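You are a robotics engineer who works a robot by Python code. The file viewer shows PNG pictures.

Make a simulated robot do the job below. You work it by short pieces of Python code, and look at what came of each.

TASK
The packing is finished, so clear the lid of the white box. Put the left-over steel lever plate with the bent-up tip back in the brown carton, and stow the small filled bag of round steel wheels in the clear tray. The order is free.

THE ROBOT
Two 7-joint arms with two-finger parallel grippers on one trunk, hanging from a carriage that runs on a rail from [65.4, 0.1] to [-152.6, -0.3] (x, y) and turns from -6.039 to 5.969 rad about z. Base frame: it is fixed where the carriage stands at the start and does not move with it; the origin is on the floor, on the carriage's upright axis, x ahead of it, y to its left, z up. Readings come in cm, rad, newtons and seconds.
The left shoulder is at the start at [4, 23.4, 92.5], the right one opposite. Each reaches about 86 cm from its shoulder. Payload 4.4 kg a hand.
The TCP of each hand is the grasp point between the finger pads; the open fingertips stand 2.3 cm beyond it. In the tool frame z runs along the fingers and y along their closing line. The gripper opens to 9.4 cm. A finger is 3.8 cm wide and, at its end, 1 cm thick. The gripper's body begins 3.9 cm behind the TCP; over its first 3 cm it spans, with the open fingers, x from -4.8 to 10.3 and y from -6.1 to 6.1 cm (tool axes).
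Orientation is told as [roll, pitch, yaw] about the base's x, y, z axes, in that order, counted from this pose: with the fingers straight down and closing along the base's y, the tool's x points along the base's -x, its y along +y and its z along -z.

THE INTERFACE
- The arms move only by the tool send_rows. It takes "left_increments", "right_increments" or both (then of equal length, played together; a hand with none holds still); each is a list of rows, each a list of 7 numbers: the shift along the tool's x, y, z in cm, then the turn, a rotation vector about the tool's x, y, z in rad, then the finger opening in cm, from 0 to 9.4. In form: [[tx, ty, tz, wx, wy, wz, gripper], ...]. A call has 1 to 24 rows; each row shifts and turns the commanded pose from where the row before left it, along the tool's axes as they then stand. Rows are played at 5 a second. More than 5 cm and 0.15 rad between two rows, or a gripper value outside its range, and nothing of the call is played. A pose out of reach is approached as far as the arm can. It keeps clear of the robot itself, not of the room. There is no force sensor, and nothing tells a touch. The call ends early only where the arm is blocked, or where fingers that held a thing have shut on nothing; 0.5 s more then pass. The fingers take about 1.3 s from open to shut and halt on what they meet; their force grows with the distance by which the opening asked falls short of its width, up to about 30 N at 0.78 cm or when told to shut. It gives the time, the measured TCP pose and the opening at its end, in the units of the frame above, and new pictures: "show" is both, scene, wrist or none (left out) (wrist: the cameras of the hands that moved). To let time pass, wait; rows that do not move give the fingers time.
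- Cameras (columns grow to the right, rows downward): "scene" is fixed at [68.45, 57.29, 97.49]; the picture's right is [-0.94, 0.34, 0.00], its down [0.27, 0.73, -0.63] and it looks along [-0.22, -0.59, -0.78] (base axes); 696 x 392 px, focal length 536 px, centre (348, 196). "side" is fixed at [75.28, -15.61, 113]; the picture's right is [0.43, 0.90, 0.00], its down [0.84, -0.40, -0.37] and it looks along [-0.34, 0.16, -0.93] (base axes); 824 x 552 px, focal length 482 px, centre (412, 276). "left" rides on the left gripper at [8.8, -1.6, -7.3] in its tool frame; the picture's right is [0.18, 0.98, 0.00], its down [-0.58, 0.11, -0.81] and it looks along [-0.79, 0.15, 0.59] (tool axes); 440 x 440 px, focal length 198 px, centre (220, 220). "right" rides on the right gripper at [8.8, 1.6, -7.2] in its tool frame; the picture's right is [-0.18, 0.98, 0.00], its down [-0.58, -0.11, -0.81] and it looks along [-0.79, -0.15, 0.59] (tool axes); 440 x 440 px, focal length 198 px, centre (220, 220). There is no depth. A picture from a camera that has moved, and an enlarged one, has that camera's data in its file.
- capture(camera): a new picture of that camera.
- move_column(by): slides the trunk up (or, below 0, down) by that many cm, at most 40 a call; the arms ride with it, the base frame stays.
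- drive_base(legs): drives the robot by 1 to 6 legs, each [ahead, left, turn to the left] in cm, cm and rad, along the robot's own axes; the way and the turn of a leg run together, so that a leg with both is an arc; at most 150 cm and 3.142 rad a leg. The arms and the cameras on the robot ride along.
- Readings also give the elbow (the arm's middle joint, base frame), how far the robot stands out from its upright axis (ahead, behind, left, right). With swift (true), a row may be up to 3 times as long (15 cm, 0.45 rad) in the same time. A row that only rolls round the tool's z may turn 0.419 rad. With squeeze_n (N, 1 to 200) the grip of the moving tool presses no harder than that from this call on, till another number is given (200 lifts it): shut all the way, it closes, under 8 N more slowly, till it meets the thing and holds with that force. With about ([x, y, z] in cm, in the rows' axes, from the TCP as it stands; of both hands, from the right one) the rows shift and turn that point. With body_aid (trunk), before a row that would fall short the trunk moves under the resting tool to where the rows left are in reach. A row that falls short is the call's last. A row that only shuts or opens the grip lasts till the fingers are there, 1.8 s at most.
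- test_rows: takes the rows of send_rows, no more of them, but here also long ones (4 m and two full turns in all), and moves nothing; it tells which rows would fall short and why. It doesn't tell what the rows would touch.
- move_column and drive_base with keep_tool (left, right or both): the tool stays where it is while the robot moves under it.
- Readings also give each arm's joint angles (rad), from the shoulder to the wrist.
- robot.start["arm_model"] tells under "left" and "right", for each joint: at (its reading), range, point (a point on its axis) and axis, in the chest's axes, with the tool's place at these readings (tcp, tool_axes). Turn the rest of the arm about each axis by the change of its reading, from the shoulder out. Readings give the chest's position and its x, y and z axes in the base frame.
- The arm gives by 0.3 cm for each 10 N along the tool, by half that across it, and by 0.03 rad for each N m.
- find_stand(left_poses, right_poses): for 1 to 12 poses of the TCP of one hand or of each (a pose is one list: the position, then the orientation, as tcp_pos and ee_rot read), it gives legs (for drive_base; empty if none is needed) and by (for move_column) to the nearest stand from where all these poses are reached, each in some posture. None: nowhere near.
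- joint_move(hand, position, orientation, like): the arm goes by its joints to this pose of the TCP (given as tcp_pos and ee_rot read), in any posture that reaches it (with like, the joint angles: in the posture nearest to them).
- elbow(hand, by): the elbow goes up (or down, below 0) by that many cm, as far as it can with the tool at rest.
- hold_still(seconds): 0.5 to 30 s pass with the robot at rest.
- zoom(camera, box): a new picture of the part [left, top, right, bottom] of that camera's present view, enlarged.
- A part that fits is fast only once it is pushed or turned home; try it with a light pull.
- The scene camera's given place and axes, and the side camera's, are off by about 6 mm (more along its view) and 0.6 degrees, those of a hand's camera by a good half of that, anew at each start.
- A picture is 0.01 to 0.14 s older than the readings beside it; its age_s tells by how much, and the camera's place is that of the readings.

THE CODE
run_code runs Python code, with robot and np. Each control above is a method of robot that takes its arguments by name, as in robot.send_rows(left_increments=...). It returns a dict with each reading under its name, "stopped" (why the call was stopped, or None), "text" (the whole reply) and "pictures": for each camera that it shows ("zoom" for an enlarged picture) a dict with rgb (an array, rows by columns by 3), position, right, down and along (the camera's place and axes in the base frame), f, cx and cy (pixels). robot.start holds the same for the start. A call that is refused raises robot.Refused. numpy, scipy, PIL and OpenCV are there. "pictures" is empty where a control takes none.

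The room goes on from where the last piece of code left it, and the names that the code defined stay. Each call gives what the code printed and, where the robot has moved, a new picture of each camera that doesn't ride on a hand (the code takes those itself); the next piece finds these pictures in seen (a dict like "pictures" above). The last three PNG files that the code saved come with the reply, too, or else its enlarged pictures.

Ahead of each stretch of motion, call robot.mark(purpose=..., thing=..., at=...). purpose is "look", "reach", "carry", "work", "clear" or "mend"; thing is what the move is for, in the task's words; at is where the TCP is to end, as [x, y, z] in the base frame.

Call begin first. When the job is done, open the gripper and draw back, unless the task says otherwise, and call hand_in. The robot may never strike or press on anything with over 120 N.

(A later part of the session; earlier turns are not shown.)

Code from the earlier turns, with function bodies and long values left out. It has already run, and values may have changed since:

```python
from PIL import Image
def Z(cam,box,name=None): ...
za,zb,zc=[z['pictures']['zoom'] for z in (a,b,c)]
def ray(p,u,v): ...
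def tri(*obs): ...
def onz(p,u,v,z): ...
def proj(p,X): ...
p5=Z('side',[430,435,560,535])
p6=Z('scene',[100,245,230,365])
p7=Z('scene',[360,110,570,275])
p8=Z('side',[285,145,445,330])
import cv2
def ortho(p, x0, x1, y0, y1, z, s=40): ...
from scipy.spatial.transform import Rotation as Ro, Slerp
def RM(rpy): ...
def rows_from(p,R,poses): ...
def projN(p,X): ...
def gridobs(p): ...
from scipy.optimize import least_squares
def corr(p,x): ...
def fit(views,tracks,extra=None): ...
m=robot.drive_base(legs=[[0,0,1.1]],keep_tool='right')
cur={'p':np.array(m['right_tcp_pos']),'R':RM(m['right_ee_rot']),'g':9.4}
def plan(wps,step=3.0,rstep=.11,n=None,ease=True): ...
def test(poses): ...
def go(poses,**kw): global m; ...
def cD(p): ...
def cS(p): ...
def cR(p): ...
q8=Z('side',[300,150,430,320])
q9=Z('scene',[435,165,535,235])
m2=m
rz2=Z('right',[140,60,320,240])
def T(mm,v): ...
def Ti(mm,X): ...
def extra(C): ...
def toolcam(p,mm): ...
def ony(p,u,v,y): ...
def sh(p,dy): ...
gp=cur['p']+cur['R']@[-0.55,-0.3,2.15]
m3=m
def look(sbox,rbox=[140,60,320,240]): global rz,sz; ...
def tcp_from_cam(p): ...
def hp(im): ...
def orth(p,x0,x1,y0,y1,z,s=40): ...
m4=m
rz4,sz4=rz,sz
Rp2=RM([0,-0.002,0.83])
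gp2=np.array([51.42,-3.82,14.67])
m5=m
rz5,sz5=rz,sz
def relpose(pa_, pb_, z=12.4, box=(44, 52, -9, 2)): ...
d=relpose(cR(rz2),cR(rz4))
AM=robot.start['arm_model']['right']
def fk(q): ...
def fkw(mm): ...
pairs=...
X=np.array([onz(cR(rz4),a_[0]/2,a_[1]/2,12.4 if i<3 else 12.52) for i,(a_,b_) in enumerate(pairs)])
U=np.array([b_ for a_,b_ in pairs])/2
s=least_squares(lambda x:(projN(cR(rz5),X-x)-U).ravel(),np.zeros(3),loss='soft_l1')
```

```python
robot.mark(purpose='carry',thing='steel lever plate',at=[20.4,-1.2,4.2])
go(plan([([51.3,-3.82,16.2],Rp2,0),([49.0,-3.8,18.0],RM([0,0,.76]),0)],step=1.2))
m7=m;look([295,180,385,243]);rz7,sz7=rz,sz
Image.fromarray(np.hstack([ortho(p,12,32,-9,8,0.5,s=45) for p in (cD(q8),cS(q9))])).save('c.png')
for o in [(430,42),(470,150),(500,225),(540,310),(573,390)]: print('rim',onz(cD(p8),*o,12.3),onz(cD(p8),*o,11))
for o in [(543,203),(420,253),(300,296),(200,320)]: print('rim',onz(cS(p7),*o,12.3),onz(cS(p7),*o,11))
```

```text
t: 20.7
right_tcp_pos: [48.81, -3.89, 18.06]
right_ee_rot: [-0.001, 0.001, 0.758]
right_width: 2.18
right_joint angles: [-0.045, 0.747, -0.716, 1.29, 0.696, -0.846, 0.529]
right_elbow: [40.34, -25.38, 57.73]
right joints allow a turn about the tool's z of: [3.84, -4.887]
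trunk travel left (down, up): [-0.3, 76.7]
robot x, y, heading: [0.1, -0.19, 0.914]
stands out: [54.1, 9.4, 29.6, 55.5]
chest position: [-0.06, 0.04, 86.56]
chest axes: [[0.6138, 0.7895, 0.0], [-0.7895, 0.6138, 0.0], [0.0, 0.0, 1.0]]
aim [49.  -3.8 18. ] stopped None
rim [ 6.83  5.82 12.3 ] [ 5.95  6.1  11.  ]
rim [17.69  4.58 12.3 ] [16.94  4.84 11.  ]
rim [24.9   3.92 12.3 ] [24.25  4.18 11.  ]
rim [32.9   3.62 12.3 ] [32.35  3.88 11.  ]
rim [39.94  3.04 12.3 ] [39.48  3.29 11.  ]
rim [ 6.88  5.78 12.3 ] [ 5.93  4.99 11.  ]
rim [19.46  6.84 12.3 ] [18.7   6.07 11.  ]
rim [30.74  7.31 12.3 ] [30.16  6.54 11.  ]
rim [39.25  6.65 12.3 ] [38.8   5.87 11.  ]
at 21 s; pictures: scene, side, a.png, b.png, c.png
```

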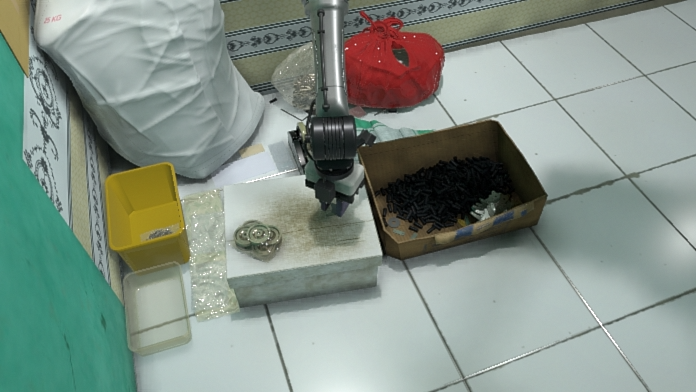

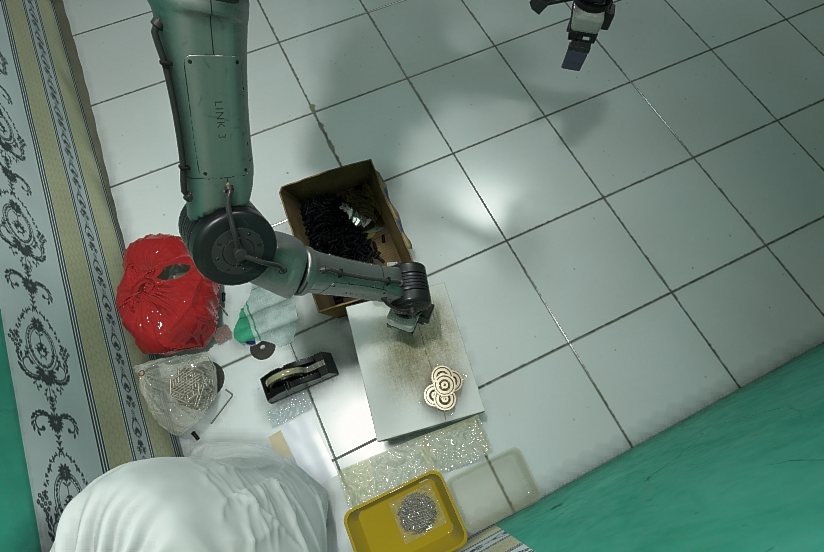

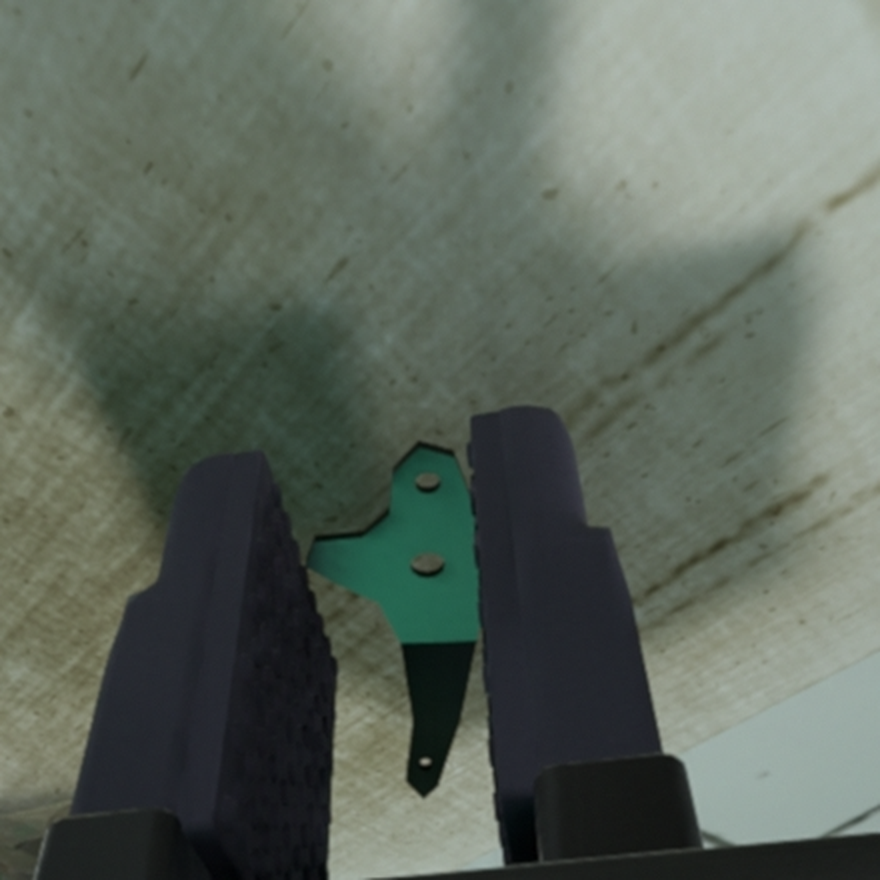

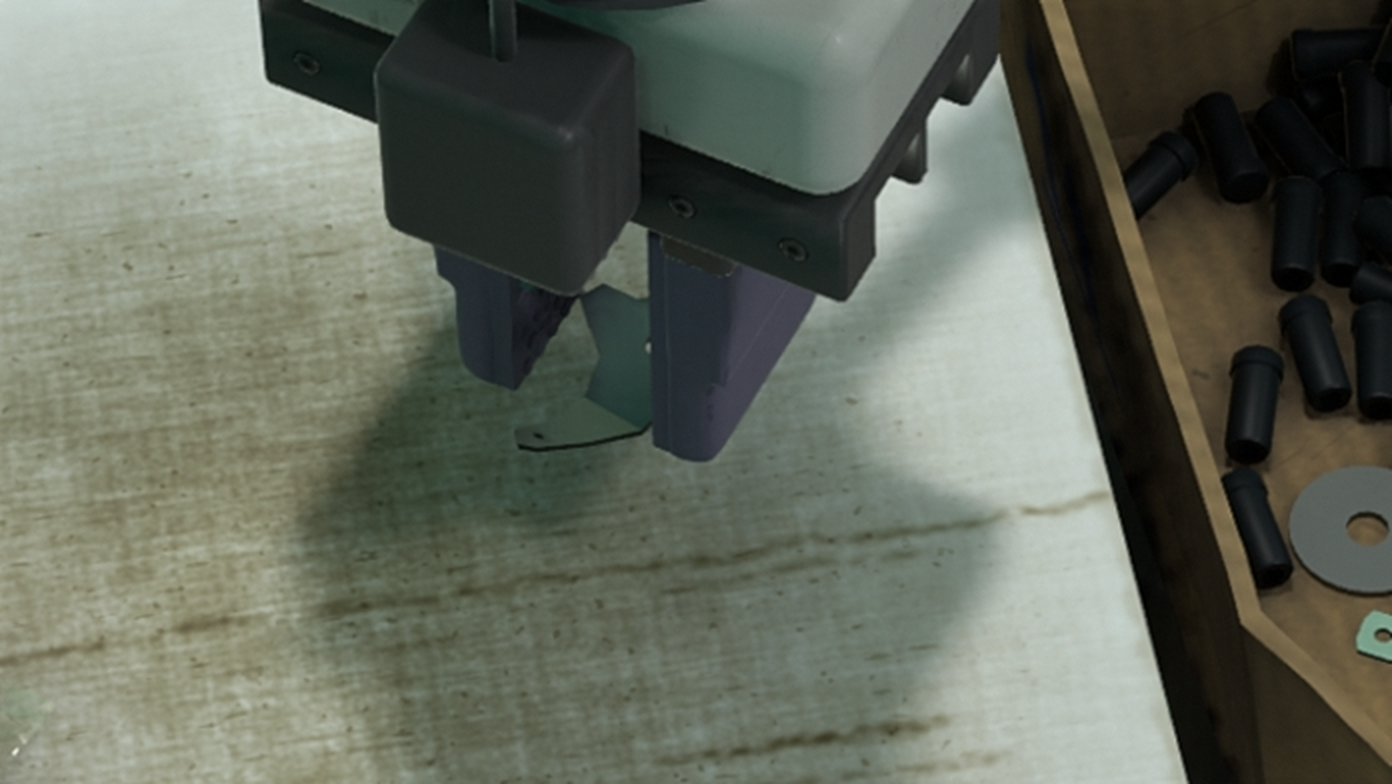

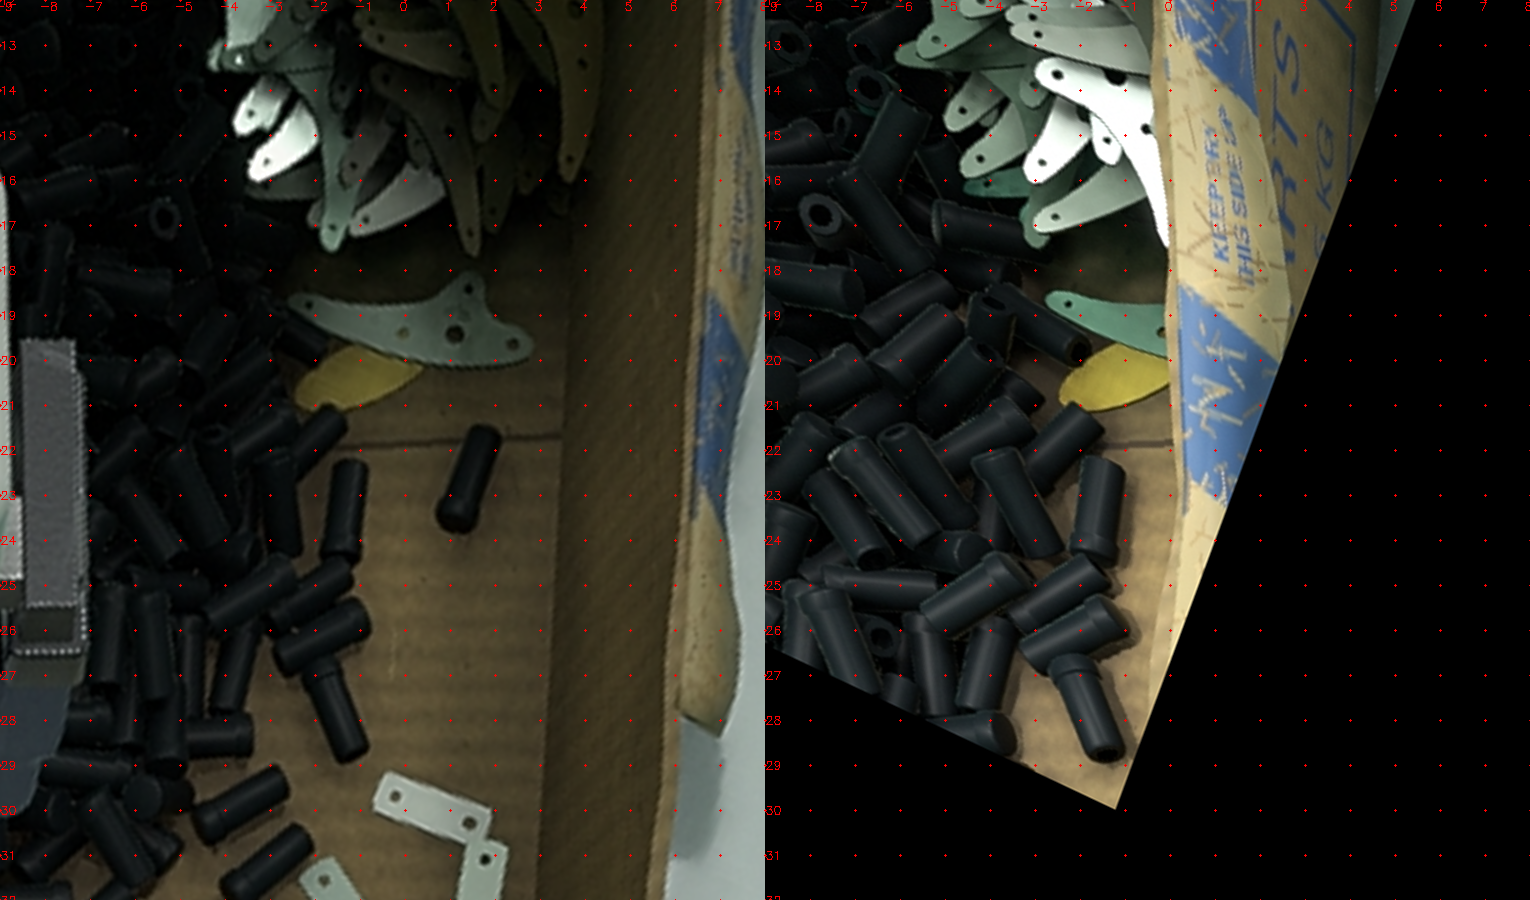

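```python
Rc=RM([0.24,0,0.0]);cp=np.array([20.0,-0.65,4.15])
robot.mark(purpose='carry',thing='steel lever plate',at=cp.tolist())
ps=plan([([35,-3.4,18.3],RM([.03,0,.42]),0),([23.5,-2.0,15.0],RM([.18,0,.08]),0),([20.0,-0.9,7.0],Rc,0)],step=2.8)
t=test(ps);print(len(ps),t)
if 'every row' in t:
    go(ps);m8=m;look([420,130,560,250],[100,20,360,280]);rz8=rz
    Image.fromarray(ortho(cR(rz8),12,32,-9,8,0.5,s=45)).save('c.png')
```

```text
17 every row is in reach
t: 24.6
right_tcp_pos: [19.76, -0.98, 7.01]
right_ee_rot: [0.239, -0.001, -0.003]
right_width: 2.17
right_joint angles: [-0.349, 0.15, -0.483, 1.019, -0.002, -0.408, 1.412]
right_elbow: [18.21, -21.93, 50.67]
right joints allow a turn about the tool's z of: [1.571, -6.283]
trunk travel left (down, up): [-0.3, 76.7]
robot x, y, heading: [0.1, -0.19, 0.914]
stands out: [54.1, 14.5, 29.6, 35.1]
chest position: [-0.06, 0.04, 86.56]
chest axes: [[0.6138, 0.7895, -0.0001], [-0.7895, 0.6138, 0.0], [0.0001, 0.0, 1.0]]
aim [20.  -0.9  7. ] stopped None
at 25 s; pictures: scene, side, a.png, b.png, c.png
```

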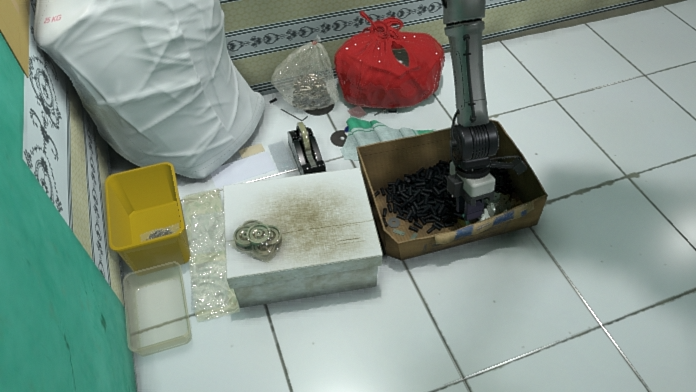

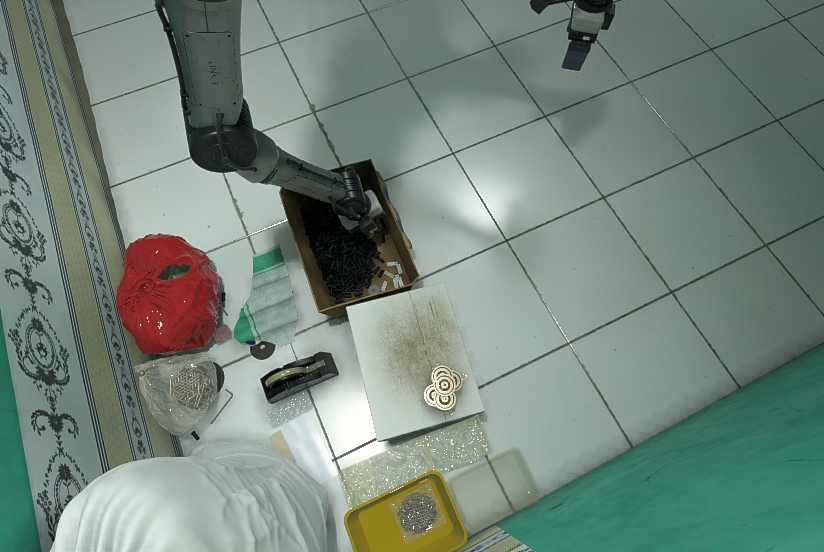

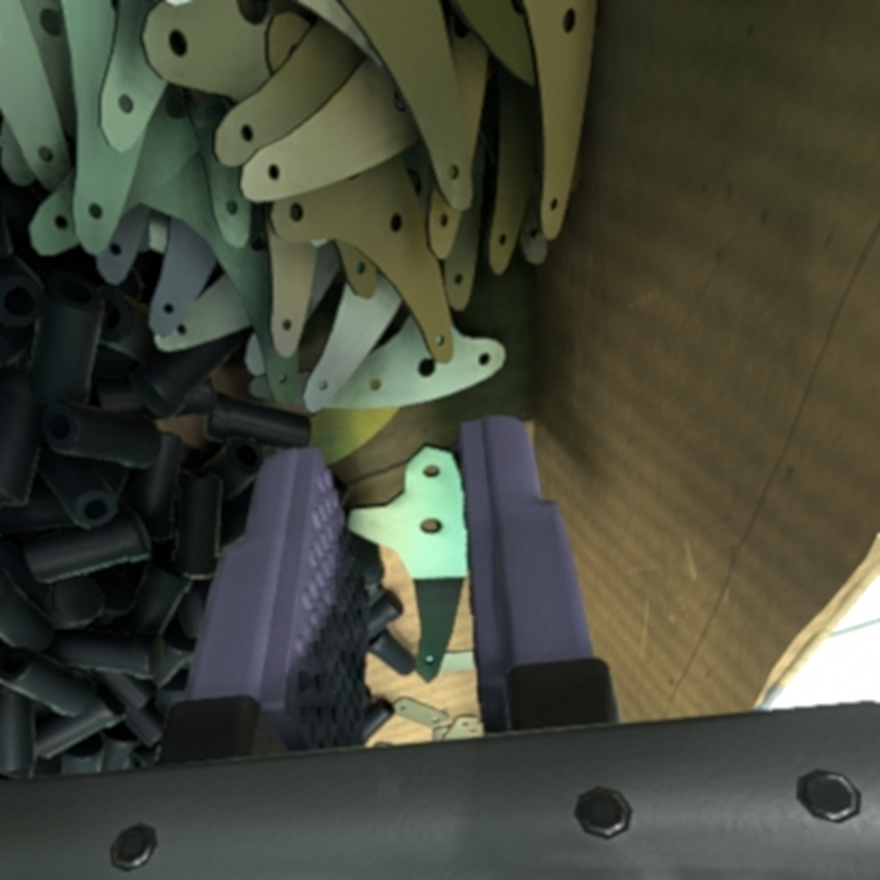

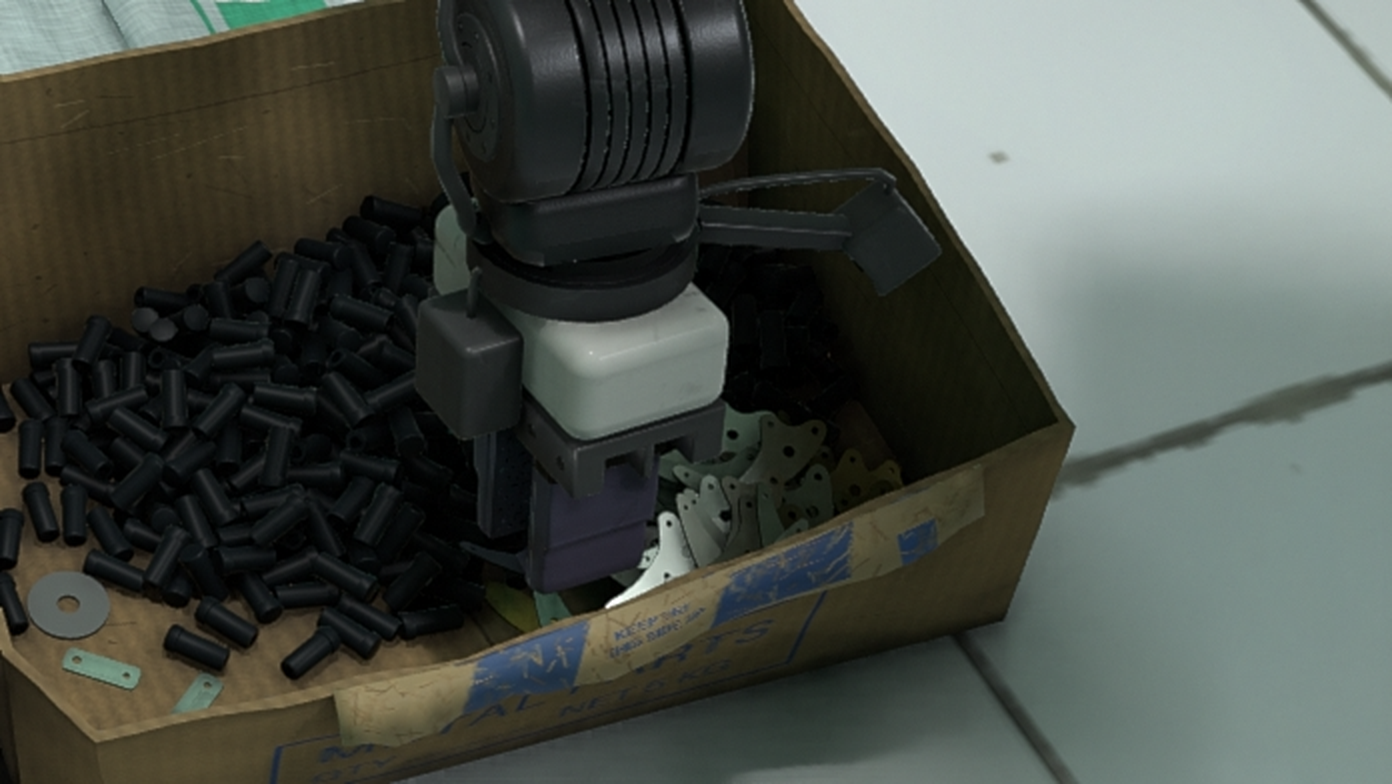

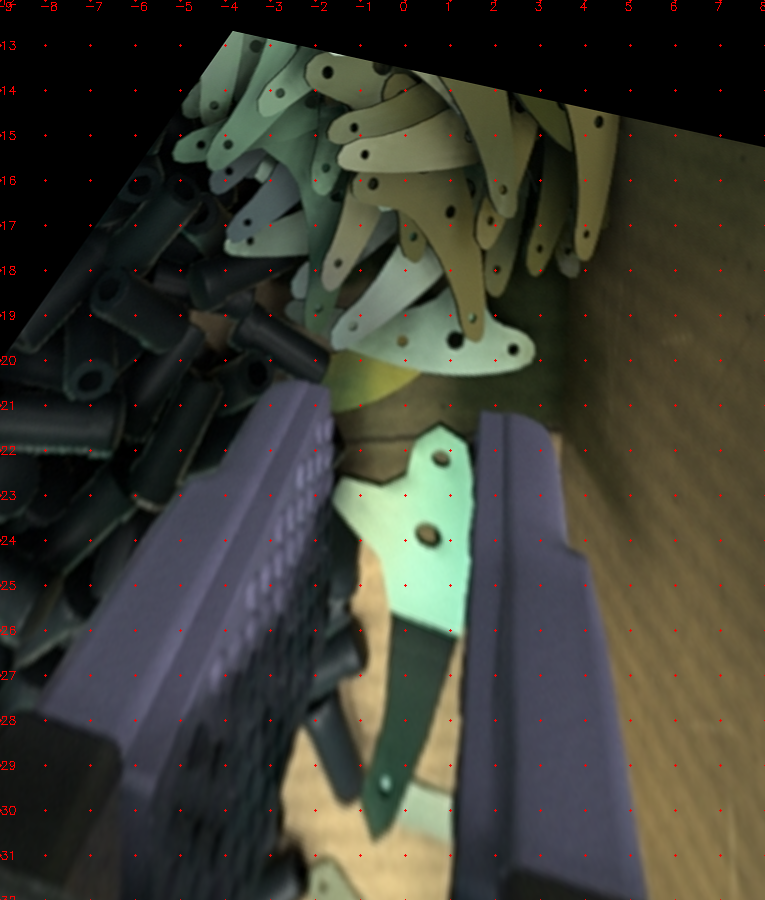

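```python
cp=np.array([20.7,-0.55,4.1])
robot.mark(purpose='carry',thing='steel lever plate',at=cp.tolist())
ps=plan([(cp,Rc,0)],n=4);t=test(ps);print(t)
if 'every row' in t:
    go(ps)
    if not m['stopped']:
        robot.mark(purpose='clear',thing='steel lever plate',at=cp.tolist())
        go([(cp,Rc,3.0)]);m9=m
    look([440,160,540,240],[100,20,360,280]);rz9=rz
    k1=Z('side',[30,420,350,552]);k2=Z('scene',[10,0,300,190])
    im=np.zeros((552+392,824,3),'u1');im[:552]=k1['rgb'];im[552:,:696]=k2['rgb'];Image.fromarray(im).resize((1236,1416),Image.LANCZOS).save('c.png')
```

```text
every row is in reach
t: 25.9
right_tcp_pos: [20.56, -0.6, 4.02]
right_ee_rot: [0.239, -0.001, -0.001]
right_width: 2.17
right_joint angles: [-0.241, 0.11, -0.504, 0.782, 0.037, -0.283, 1.389]
right_elbow: [19.44, -17.82, 49.67]
right joints allow a turn about the tool's z of: [1.92, -6.283]
trunk travel left (down, up): [-0.3, 76.7]
robot x, y, heading: [0.1, -0.19, 0.914]
stands out: [54.1, 10.5, 29.6, 33.5]
chest position: [-0.06, 0.03, 86.56]
chest axes: [[0.6138, 0.7895, -0.0001], [-0.7895, 0.6138, 0.0], [0.0001, 0.0001, 1.0]]
aim [20.7  -0.55  4.1 ] stopped None
t: 26.9
right_tcp_pos: [20.58, -0.57, 4.06]
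right_ee_rot: [0.239, -0.001, -0.003]
right_width: 3.38
right_joint angles: [-0.241, 0.11, -0.503, 0.785, 0.037, -0.286, 1.389]
right_elbow: [19.44, -17.82, 49.67]
right joints allow a turn about the tool's z of: [1.92, -6.283]
trunk travel left (down, up): [-0.3, 76.7]
robot x, y, heading: [0.1, -0.19, 0.914]
stands out: [54.1, 10.5, 29.6, 33.5]
chest position: [-0.05, 0.05, 86.56]
chest axes: [[0.6138, 0.7895, 0.0001], [-0.7895, 0.6138, 0.0], [0.0, -0.0001, 1.0]]
aim [20.7  -0.55  4.1 ] stopped None
at 28 s; pictures: scene, side, a.png, b.png, c.png
```

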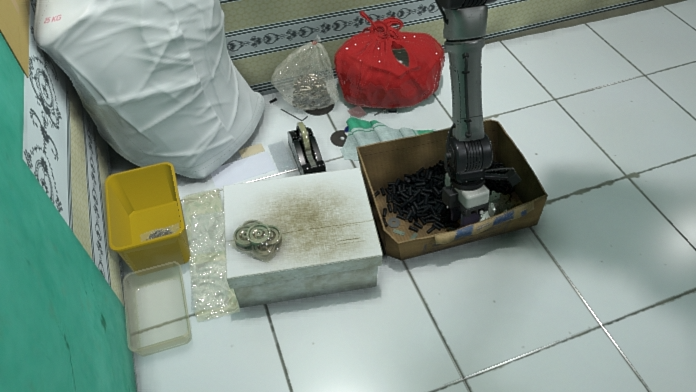

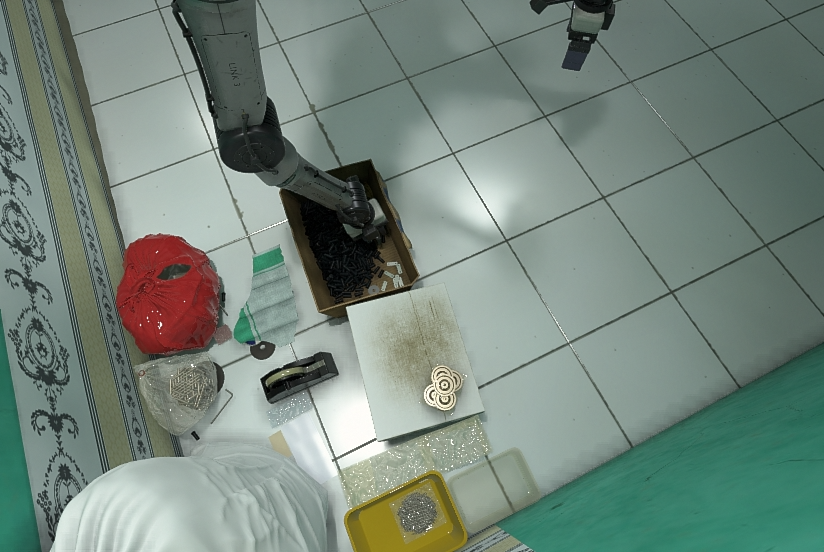

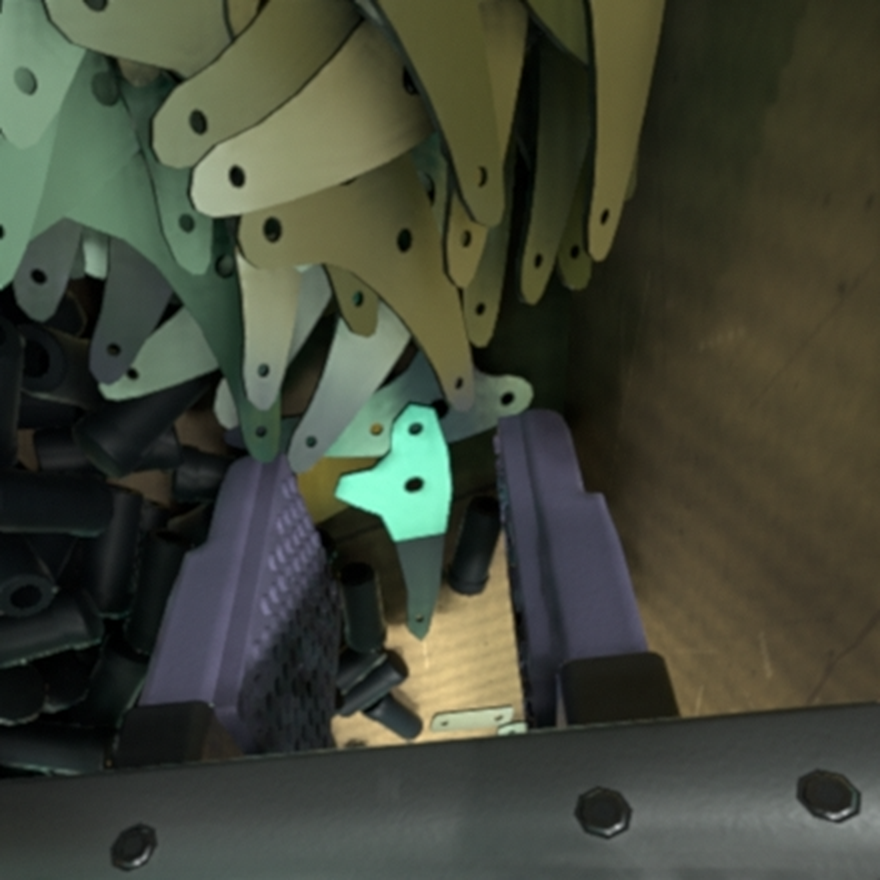

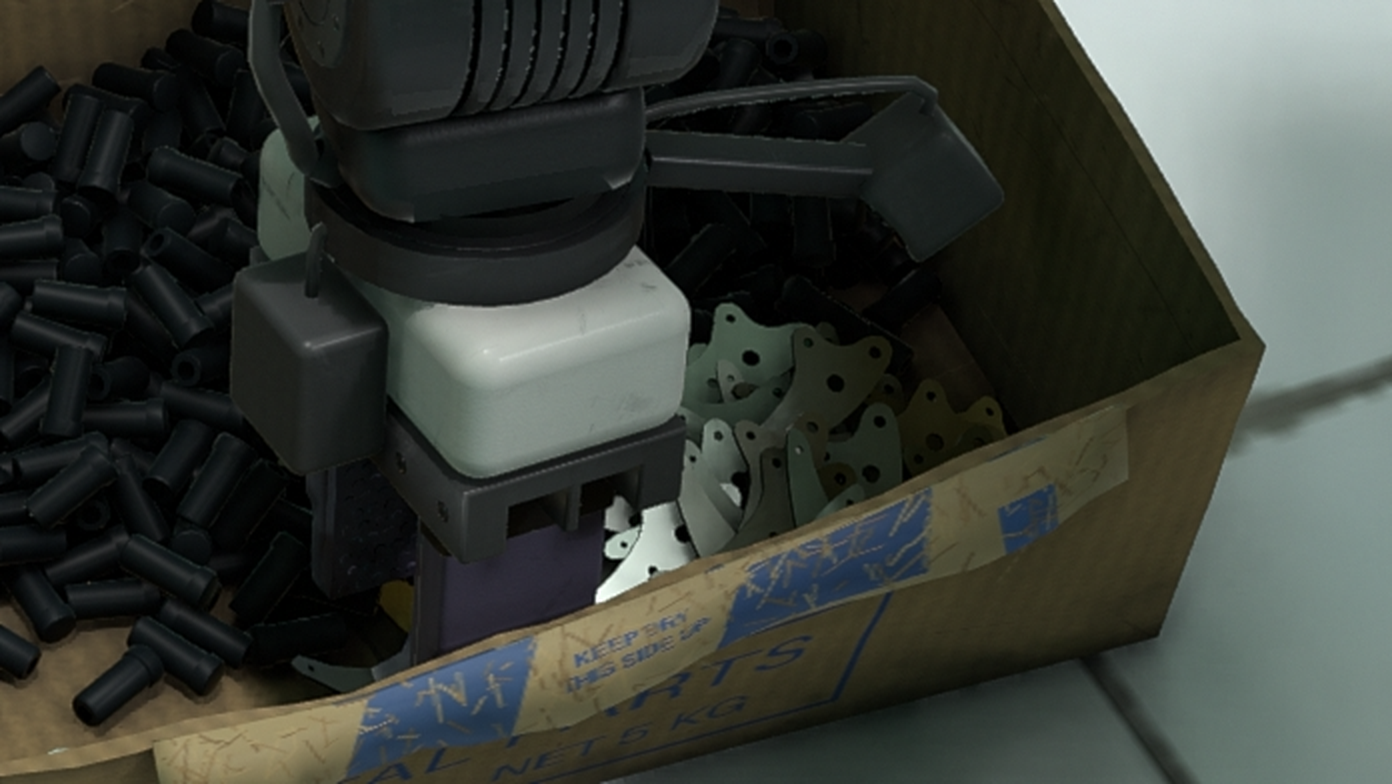

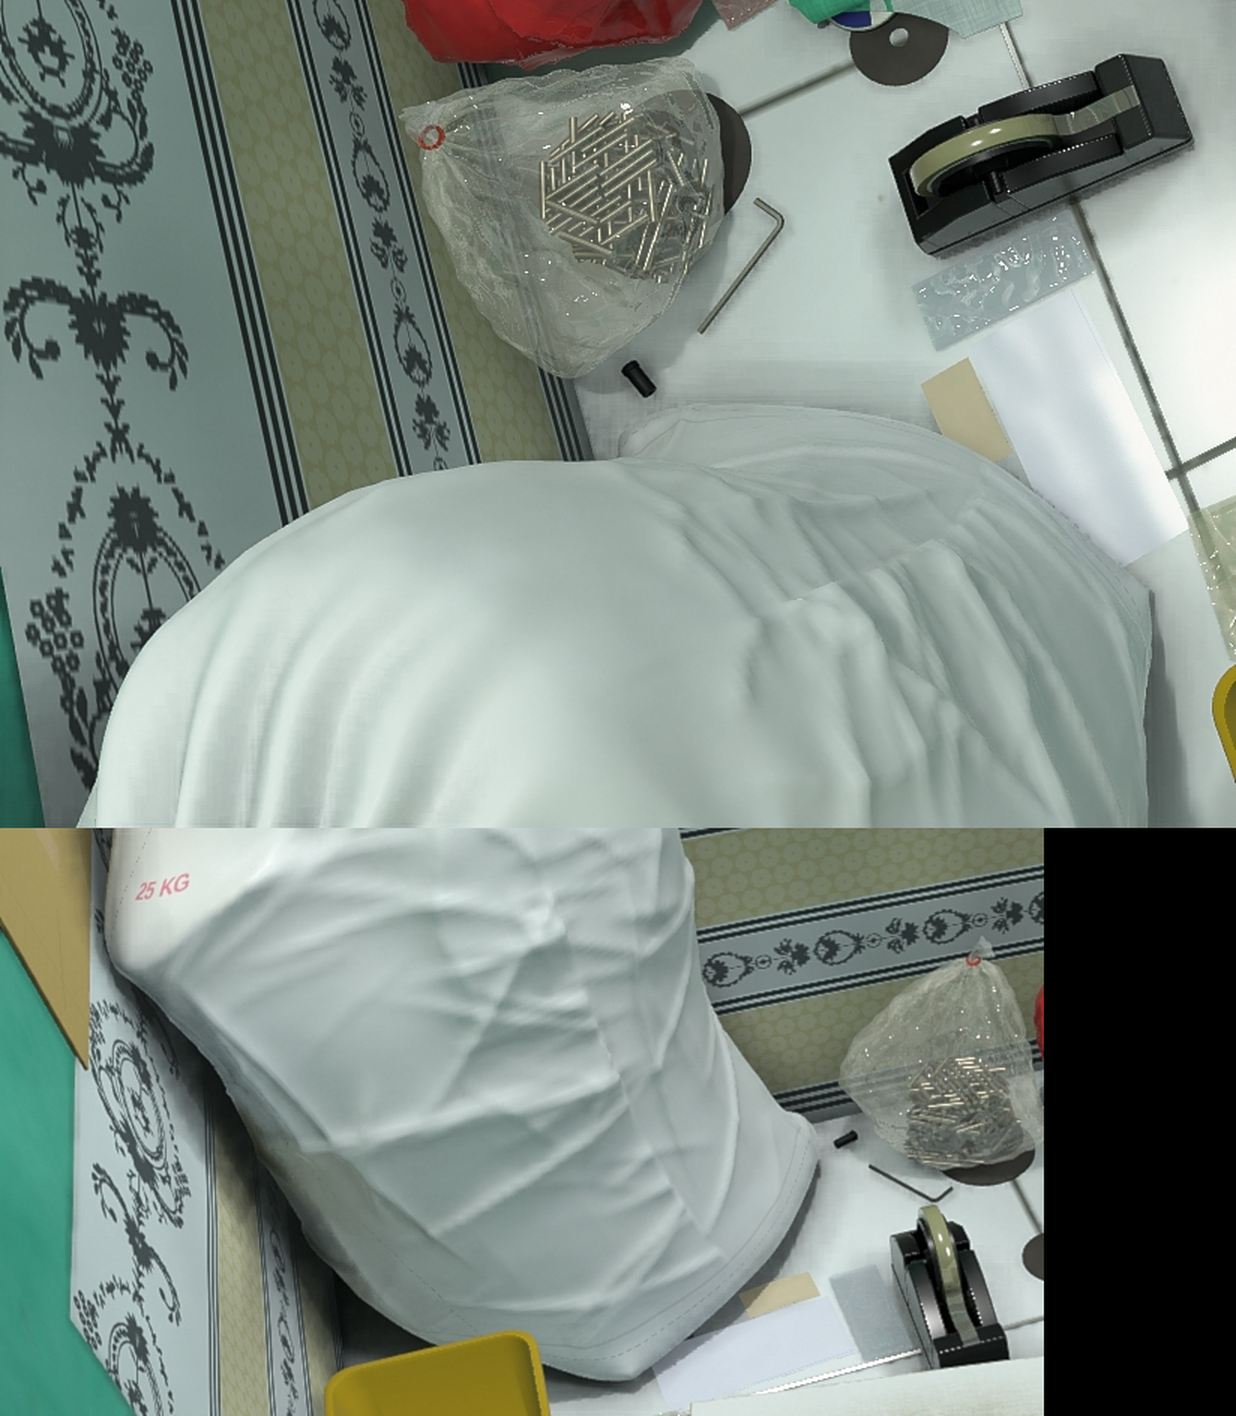

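```python
for a_,b_ in (((825,610),(540,920)),((935,548),(612,1078)),((1150,595),(635,1378)),((755,640),(480,840))):
    print(tri((cD(k1),a_[0]/1.5,a_[1]/1.5),(cS(k2),b_[0]/1.5,(b_[1]-828)/1.5)))
print('bin rim',tri((cD(p5),100,200),(cS(zc),326,148)))
p3=Z('side',[405,360,490,417]);p4=Z('scene',[220,208,300,268]);k3=Z('scene',[0,0,120,120])
Image.fromarray(np.vstack([np.hstack([ortho(p,57,72,-11,4,z,s=50) for p in (cD(p3),cS(p4))]) for z in (13.1,14.7)])).save('a.png')
Image.fromarray(np.hstack([ortho(p,78,95,-13,10,4.4) for p in (cD(p5),cS(p6))])).save('b.png')
Image.fromarray(k3['rgb']).save('c.png')
```

```text
(array([ 68.64, -38.67,  37.66]), [0.2, 0.2])
(array([ 67.13, -37.2 ,  26.11]), [0.06, 0.06])
(array([ 71.73, -33.5 ,   1.44]), [0.24, 0.24])
(array([ 69.86, -39.24,  43.33]), [1.04, 1.04])
bin rim (array([ 78.02, -11.15,  11.49]), [0.12, 0.12])
at 30 s; pictures: a.png, b.png, c.png
```

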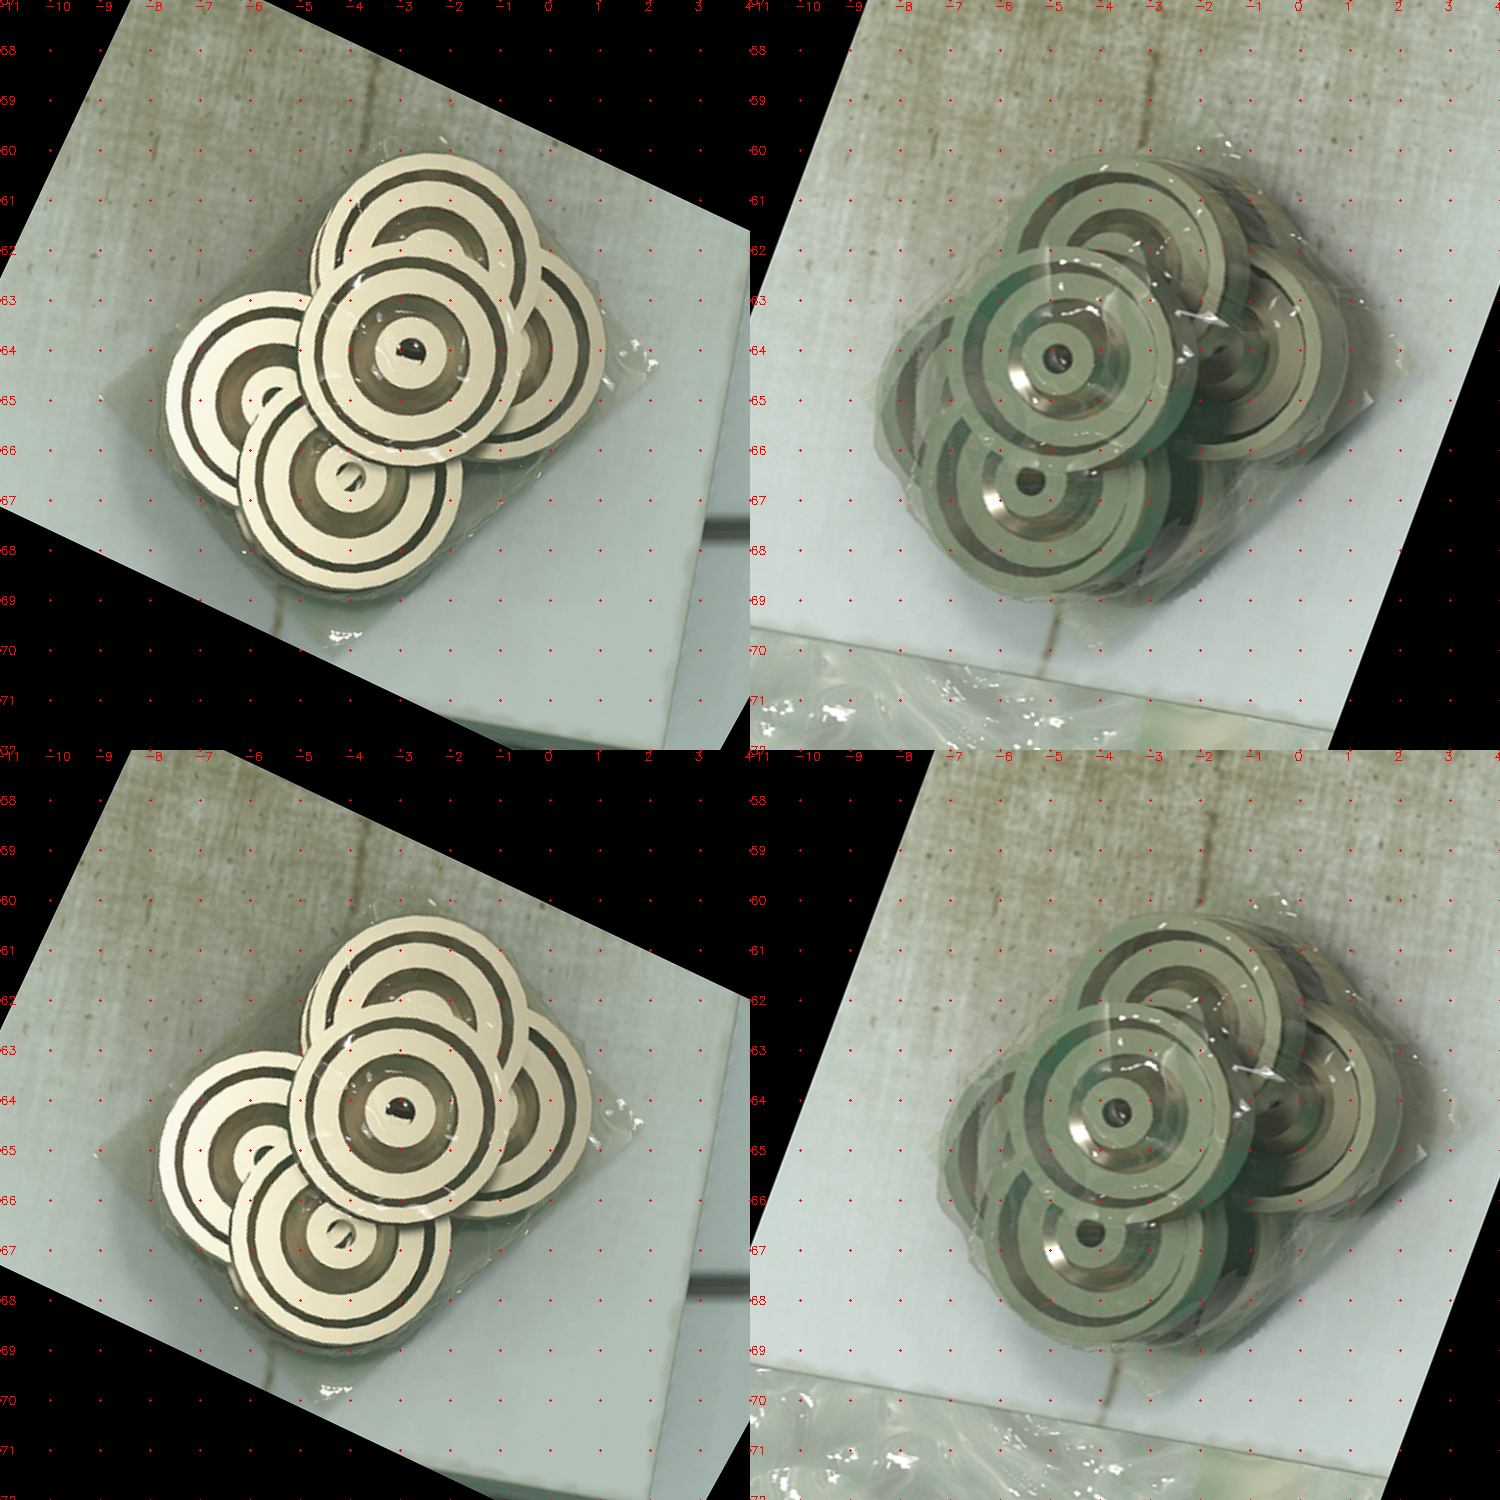

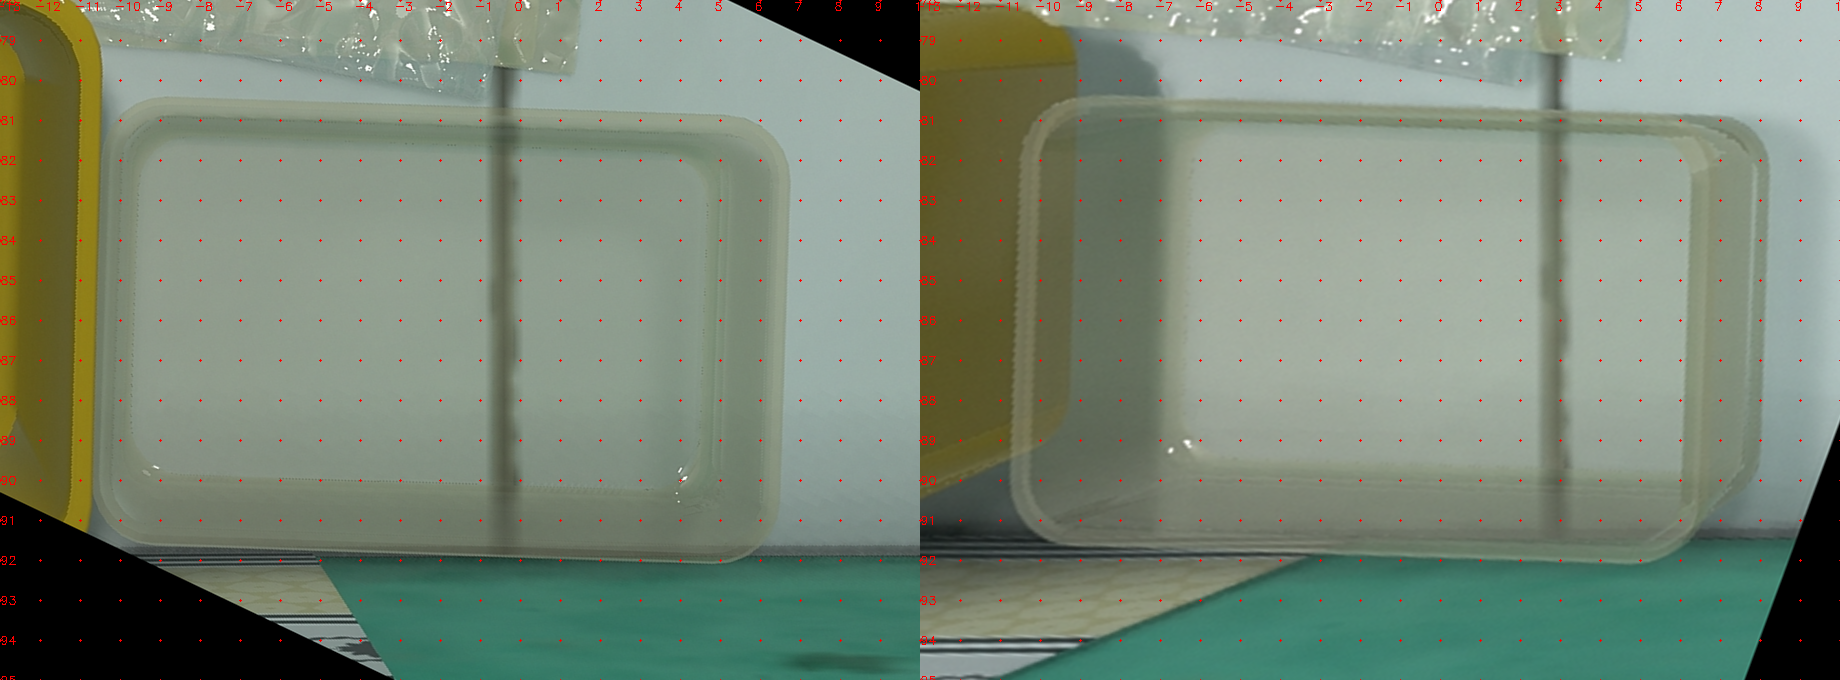

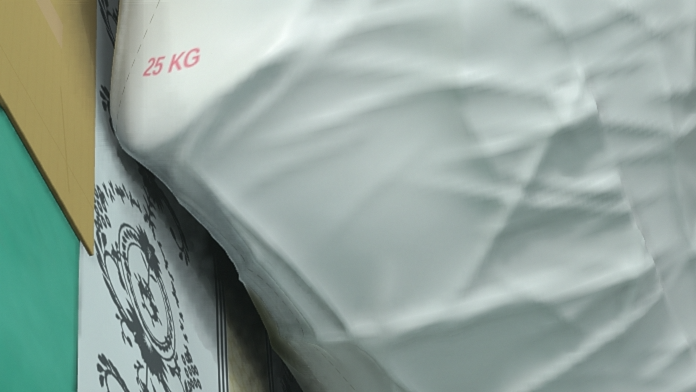

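```python
Rb=RM([0,-0.1,-0.855]);Rt=RM([0,-0.1,-0.03]);dx=np.array([54.,0,0])
bp=np.array([64.62,-3.35,15.03])-0.13*np.array([np.cos(-.855),np.sin(-.855),0]);tp=np.array([86.12,-1.8,2.85])
up=plan([([20.0,-1.4,12.0],RM([.2,0,-.03]),3.6),([16.5,-2.4,17.5],RM([.1,-.05,-.35]),6.5),(bp-dx+[0,0,5.5],Rb,9.4)],step=3.2,rstep=.115)
later=[(bp-dx,Rb,9.4),(bp-dx+[0,0,3],Rb,7),(np.array([80,-2,18])-dx,RM([0,-.1,-.2]),7),(tp-dx+[0,0,14],Rt,7),(tp-dx,Rt,7),(tp-dx+[1,0,-.4],Rt,7)]
t=test(up+later);print(len(up),t,np.abs(np.array(rows_from(cur['p'],cur['R'],up))).max(0))
if 'every row' in t:
    robot.mark(purpose='clear',thing='steel lever plate',at=up[-1][0].round(2).tolist())
    go(up)
    Z('side',[320,175,430,290])
```

```text
14 every row is in reach [1.18237321 0.6576474  2.13426452 0.0334323  0.03023278 0.09921125 9.4       ]
t: 35.7
right_tcp_pos: [10.48, -3.35, 20.43]
right_ee_rot: [0.001, -0.099, -0.852]
right_width: 9.4
right_joint angles: [-0.757, -0.136, -0.276, 1.651, -0.457, -1.009, 2.142]
right_elbow: [1.74, -25.91, 57.89]
right joints allow a turn about the tool's z of: [0.0, -6.283]
trunk travel left (down, up): [-0.3, 76.7]
robot x, y, heading: [0.1, -0.19, 0.914]
stands out: [54.1, 26.7, 29.6, 29.9]
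chest position: [-0.04, 0.03, 86.61]
chest axes: [[0.6138, 0.7895, 0.0], [-0.7895, 0.6138, -0.0001], [-0.0001, 0.0001, 1.0]]
aim [10.53 -3.25 20.53] stopped None
at 36 s; pictures: scene, side, 113_zoom.png
```

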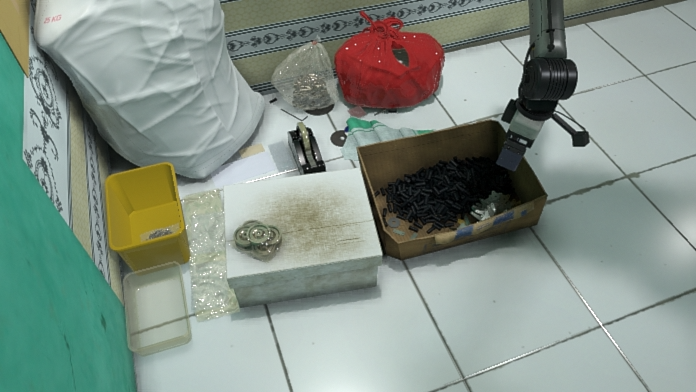

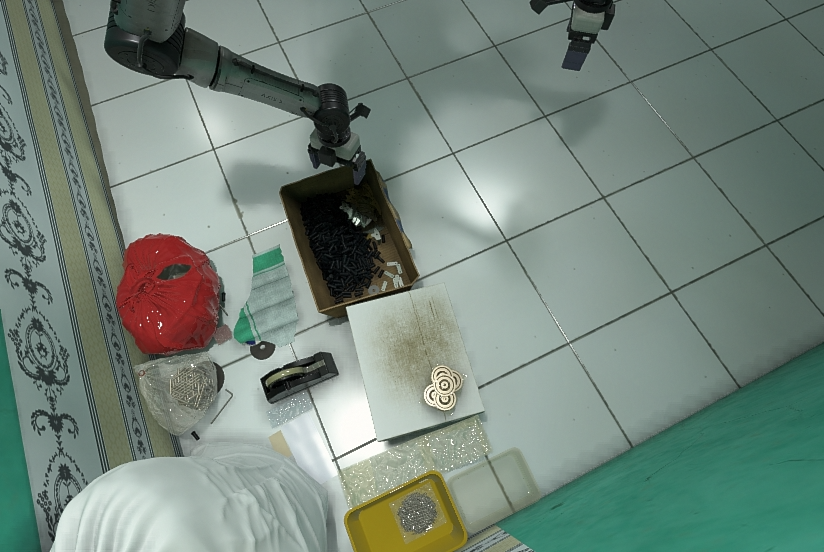

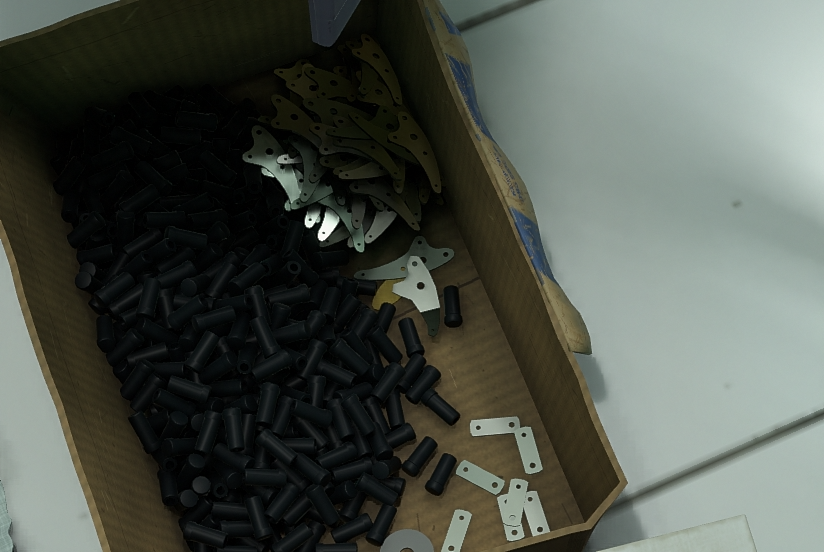

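```python
robot.mark(purpose='reach',thing='bag of steel wheels',at=bp.round(2).tolist())
m=robot.drive_base(legs=[[33.15,-42.63,0]]);print(m['text']);m10=m
look([205,165,325,275],[70,20,370,300]);rz10,sz10=rz,sz;print(tcp_from_cam(rz))
Image.fromarray(np.hstack([ortho(p,57,72,-11,4,14.7,s=50) for p in (cD(p3),cR(rz10))])).save('c.png')
```

```text
t: 40.0
left_tcp_pos: [69.72, 50.48, 38.07]
left_ee_rot: [-0.001, 0.0, 0.91]
left_width: 9.4
left_joint angles: [0.278, 0.028, -0.176, 1.487, 0.075, -1.756, 0.176]
left_elbow: [45.49, 28.16, 51.4]
right_tcp_pos: [64.55, -2.99, 20.4]
right_ee_rot: [0.003, -0.102, -0.852]
right_width: 9.4
right_joint angles: [-0.745, -0.098, -0.318, 1.651, -0.445, -1.028, 2.189]
right_elbow: [57.1, -26.3, 57.28]
trunk travel left (down, up): [-0.3, 76.7]
robot x, y, heading: [53.67, 0.36, 0.912]
stands out: [54.2, 26.7, 29.5, 29.8]
chest position: [54.08, 0.16, 86.54]
chest axes: [[0.6127, 0.7903, 0.0006], [-0.7903, 0.6127, -0.0005], [-0.0007, -0.0001, 1.0]]
(array([64.54, -3.07, 20.66]), array([ 0.0014, -0.1   , -0.8499]))
at 40 s; pictures: scene, side, a.png, b.png, c.png
```

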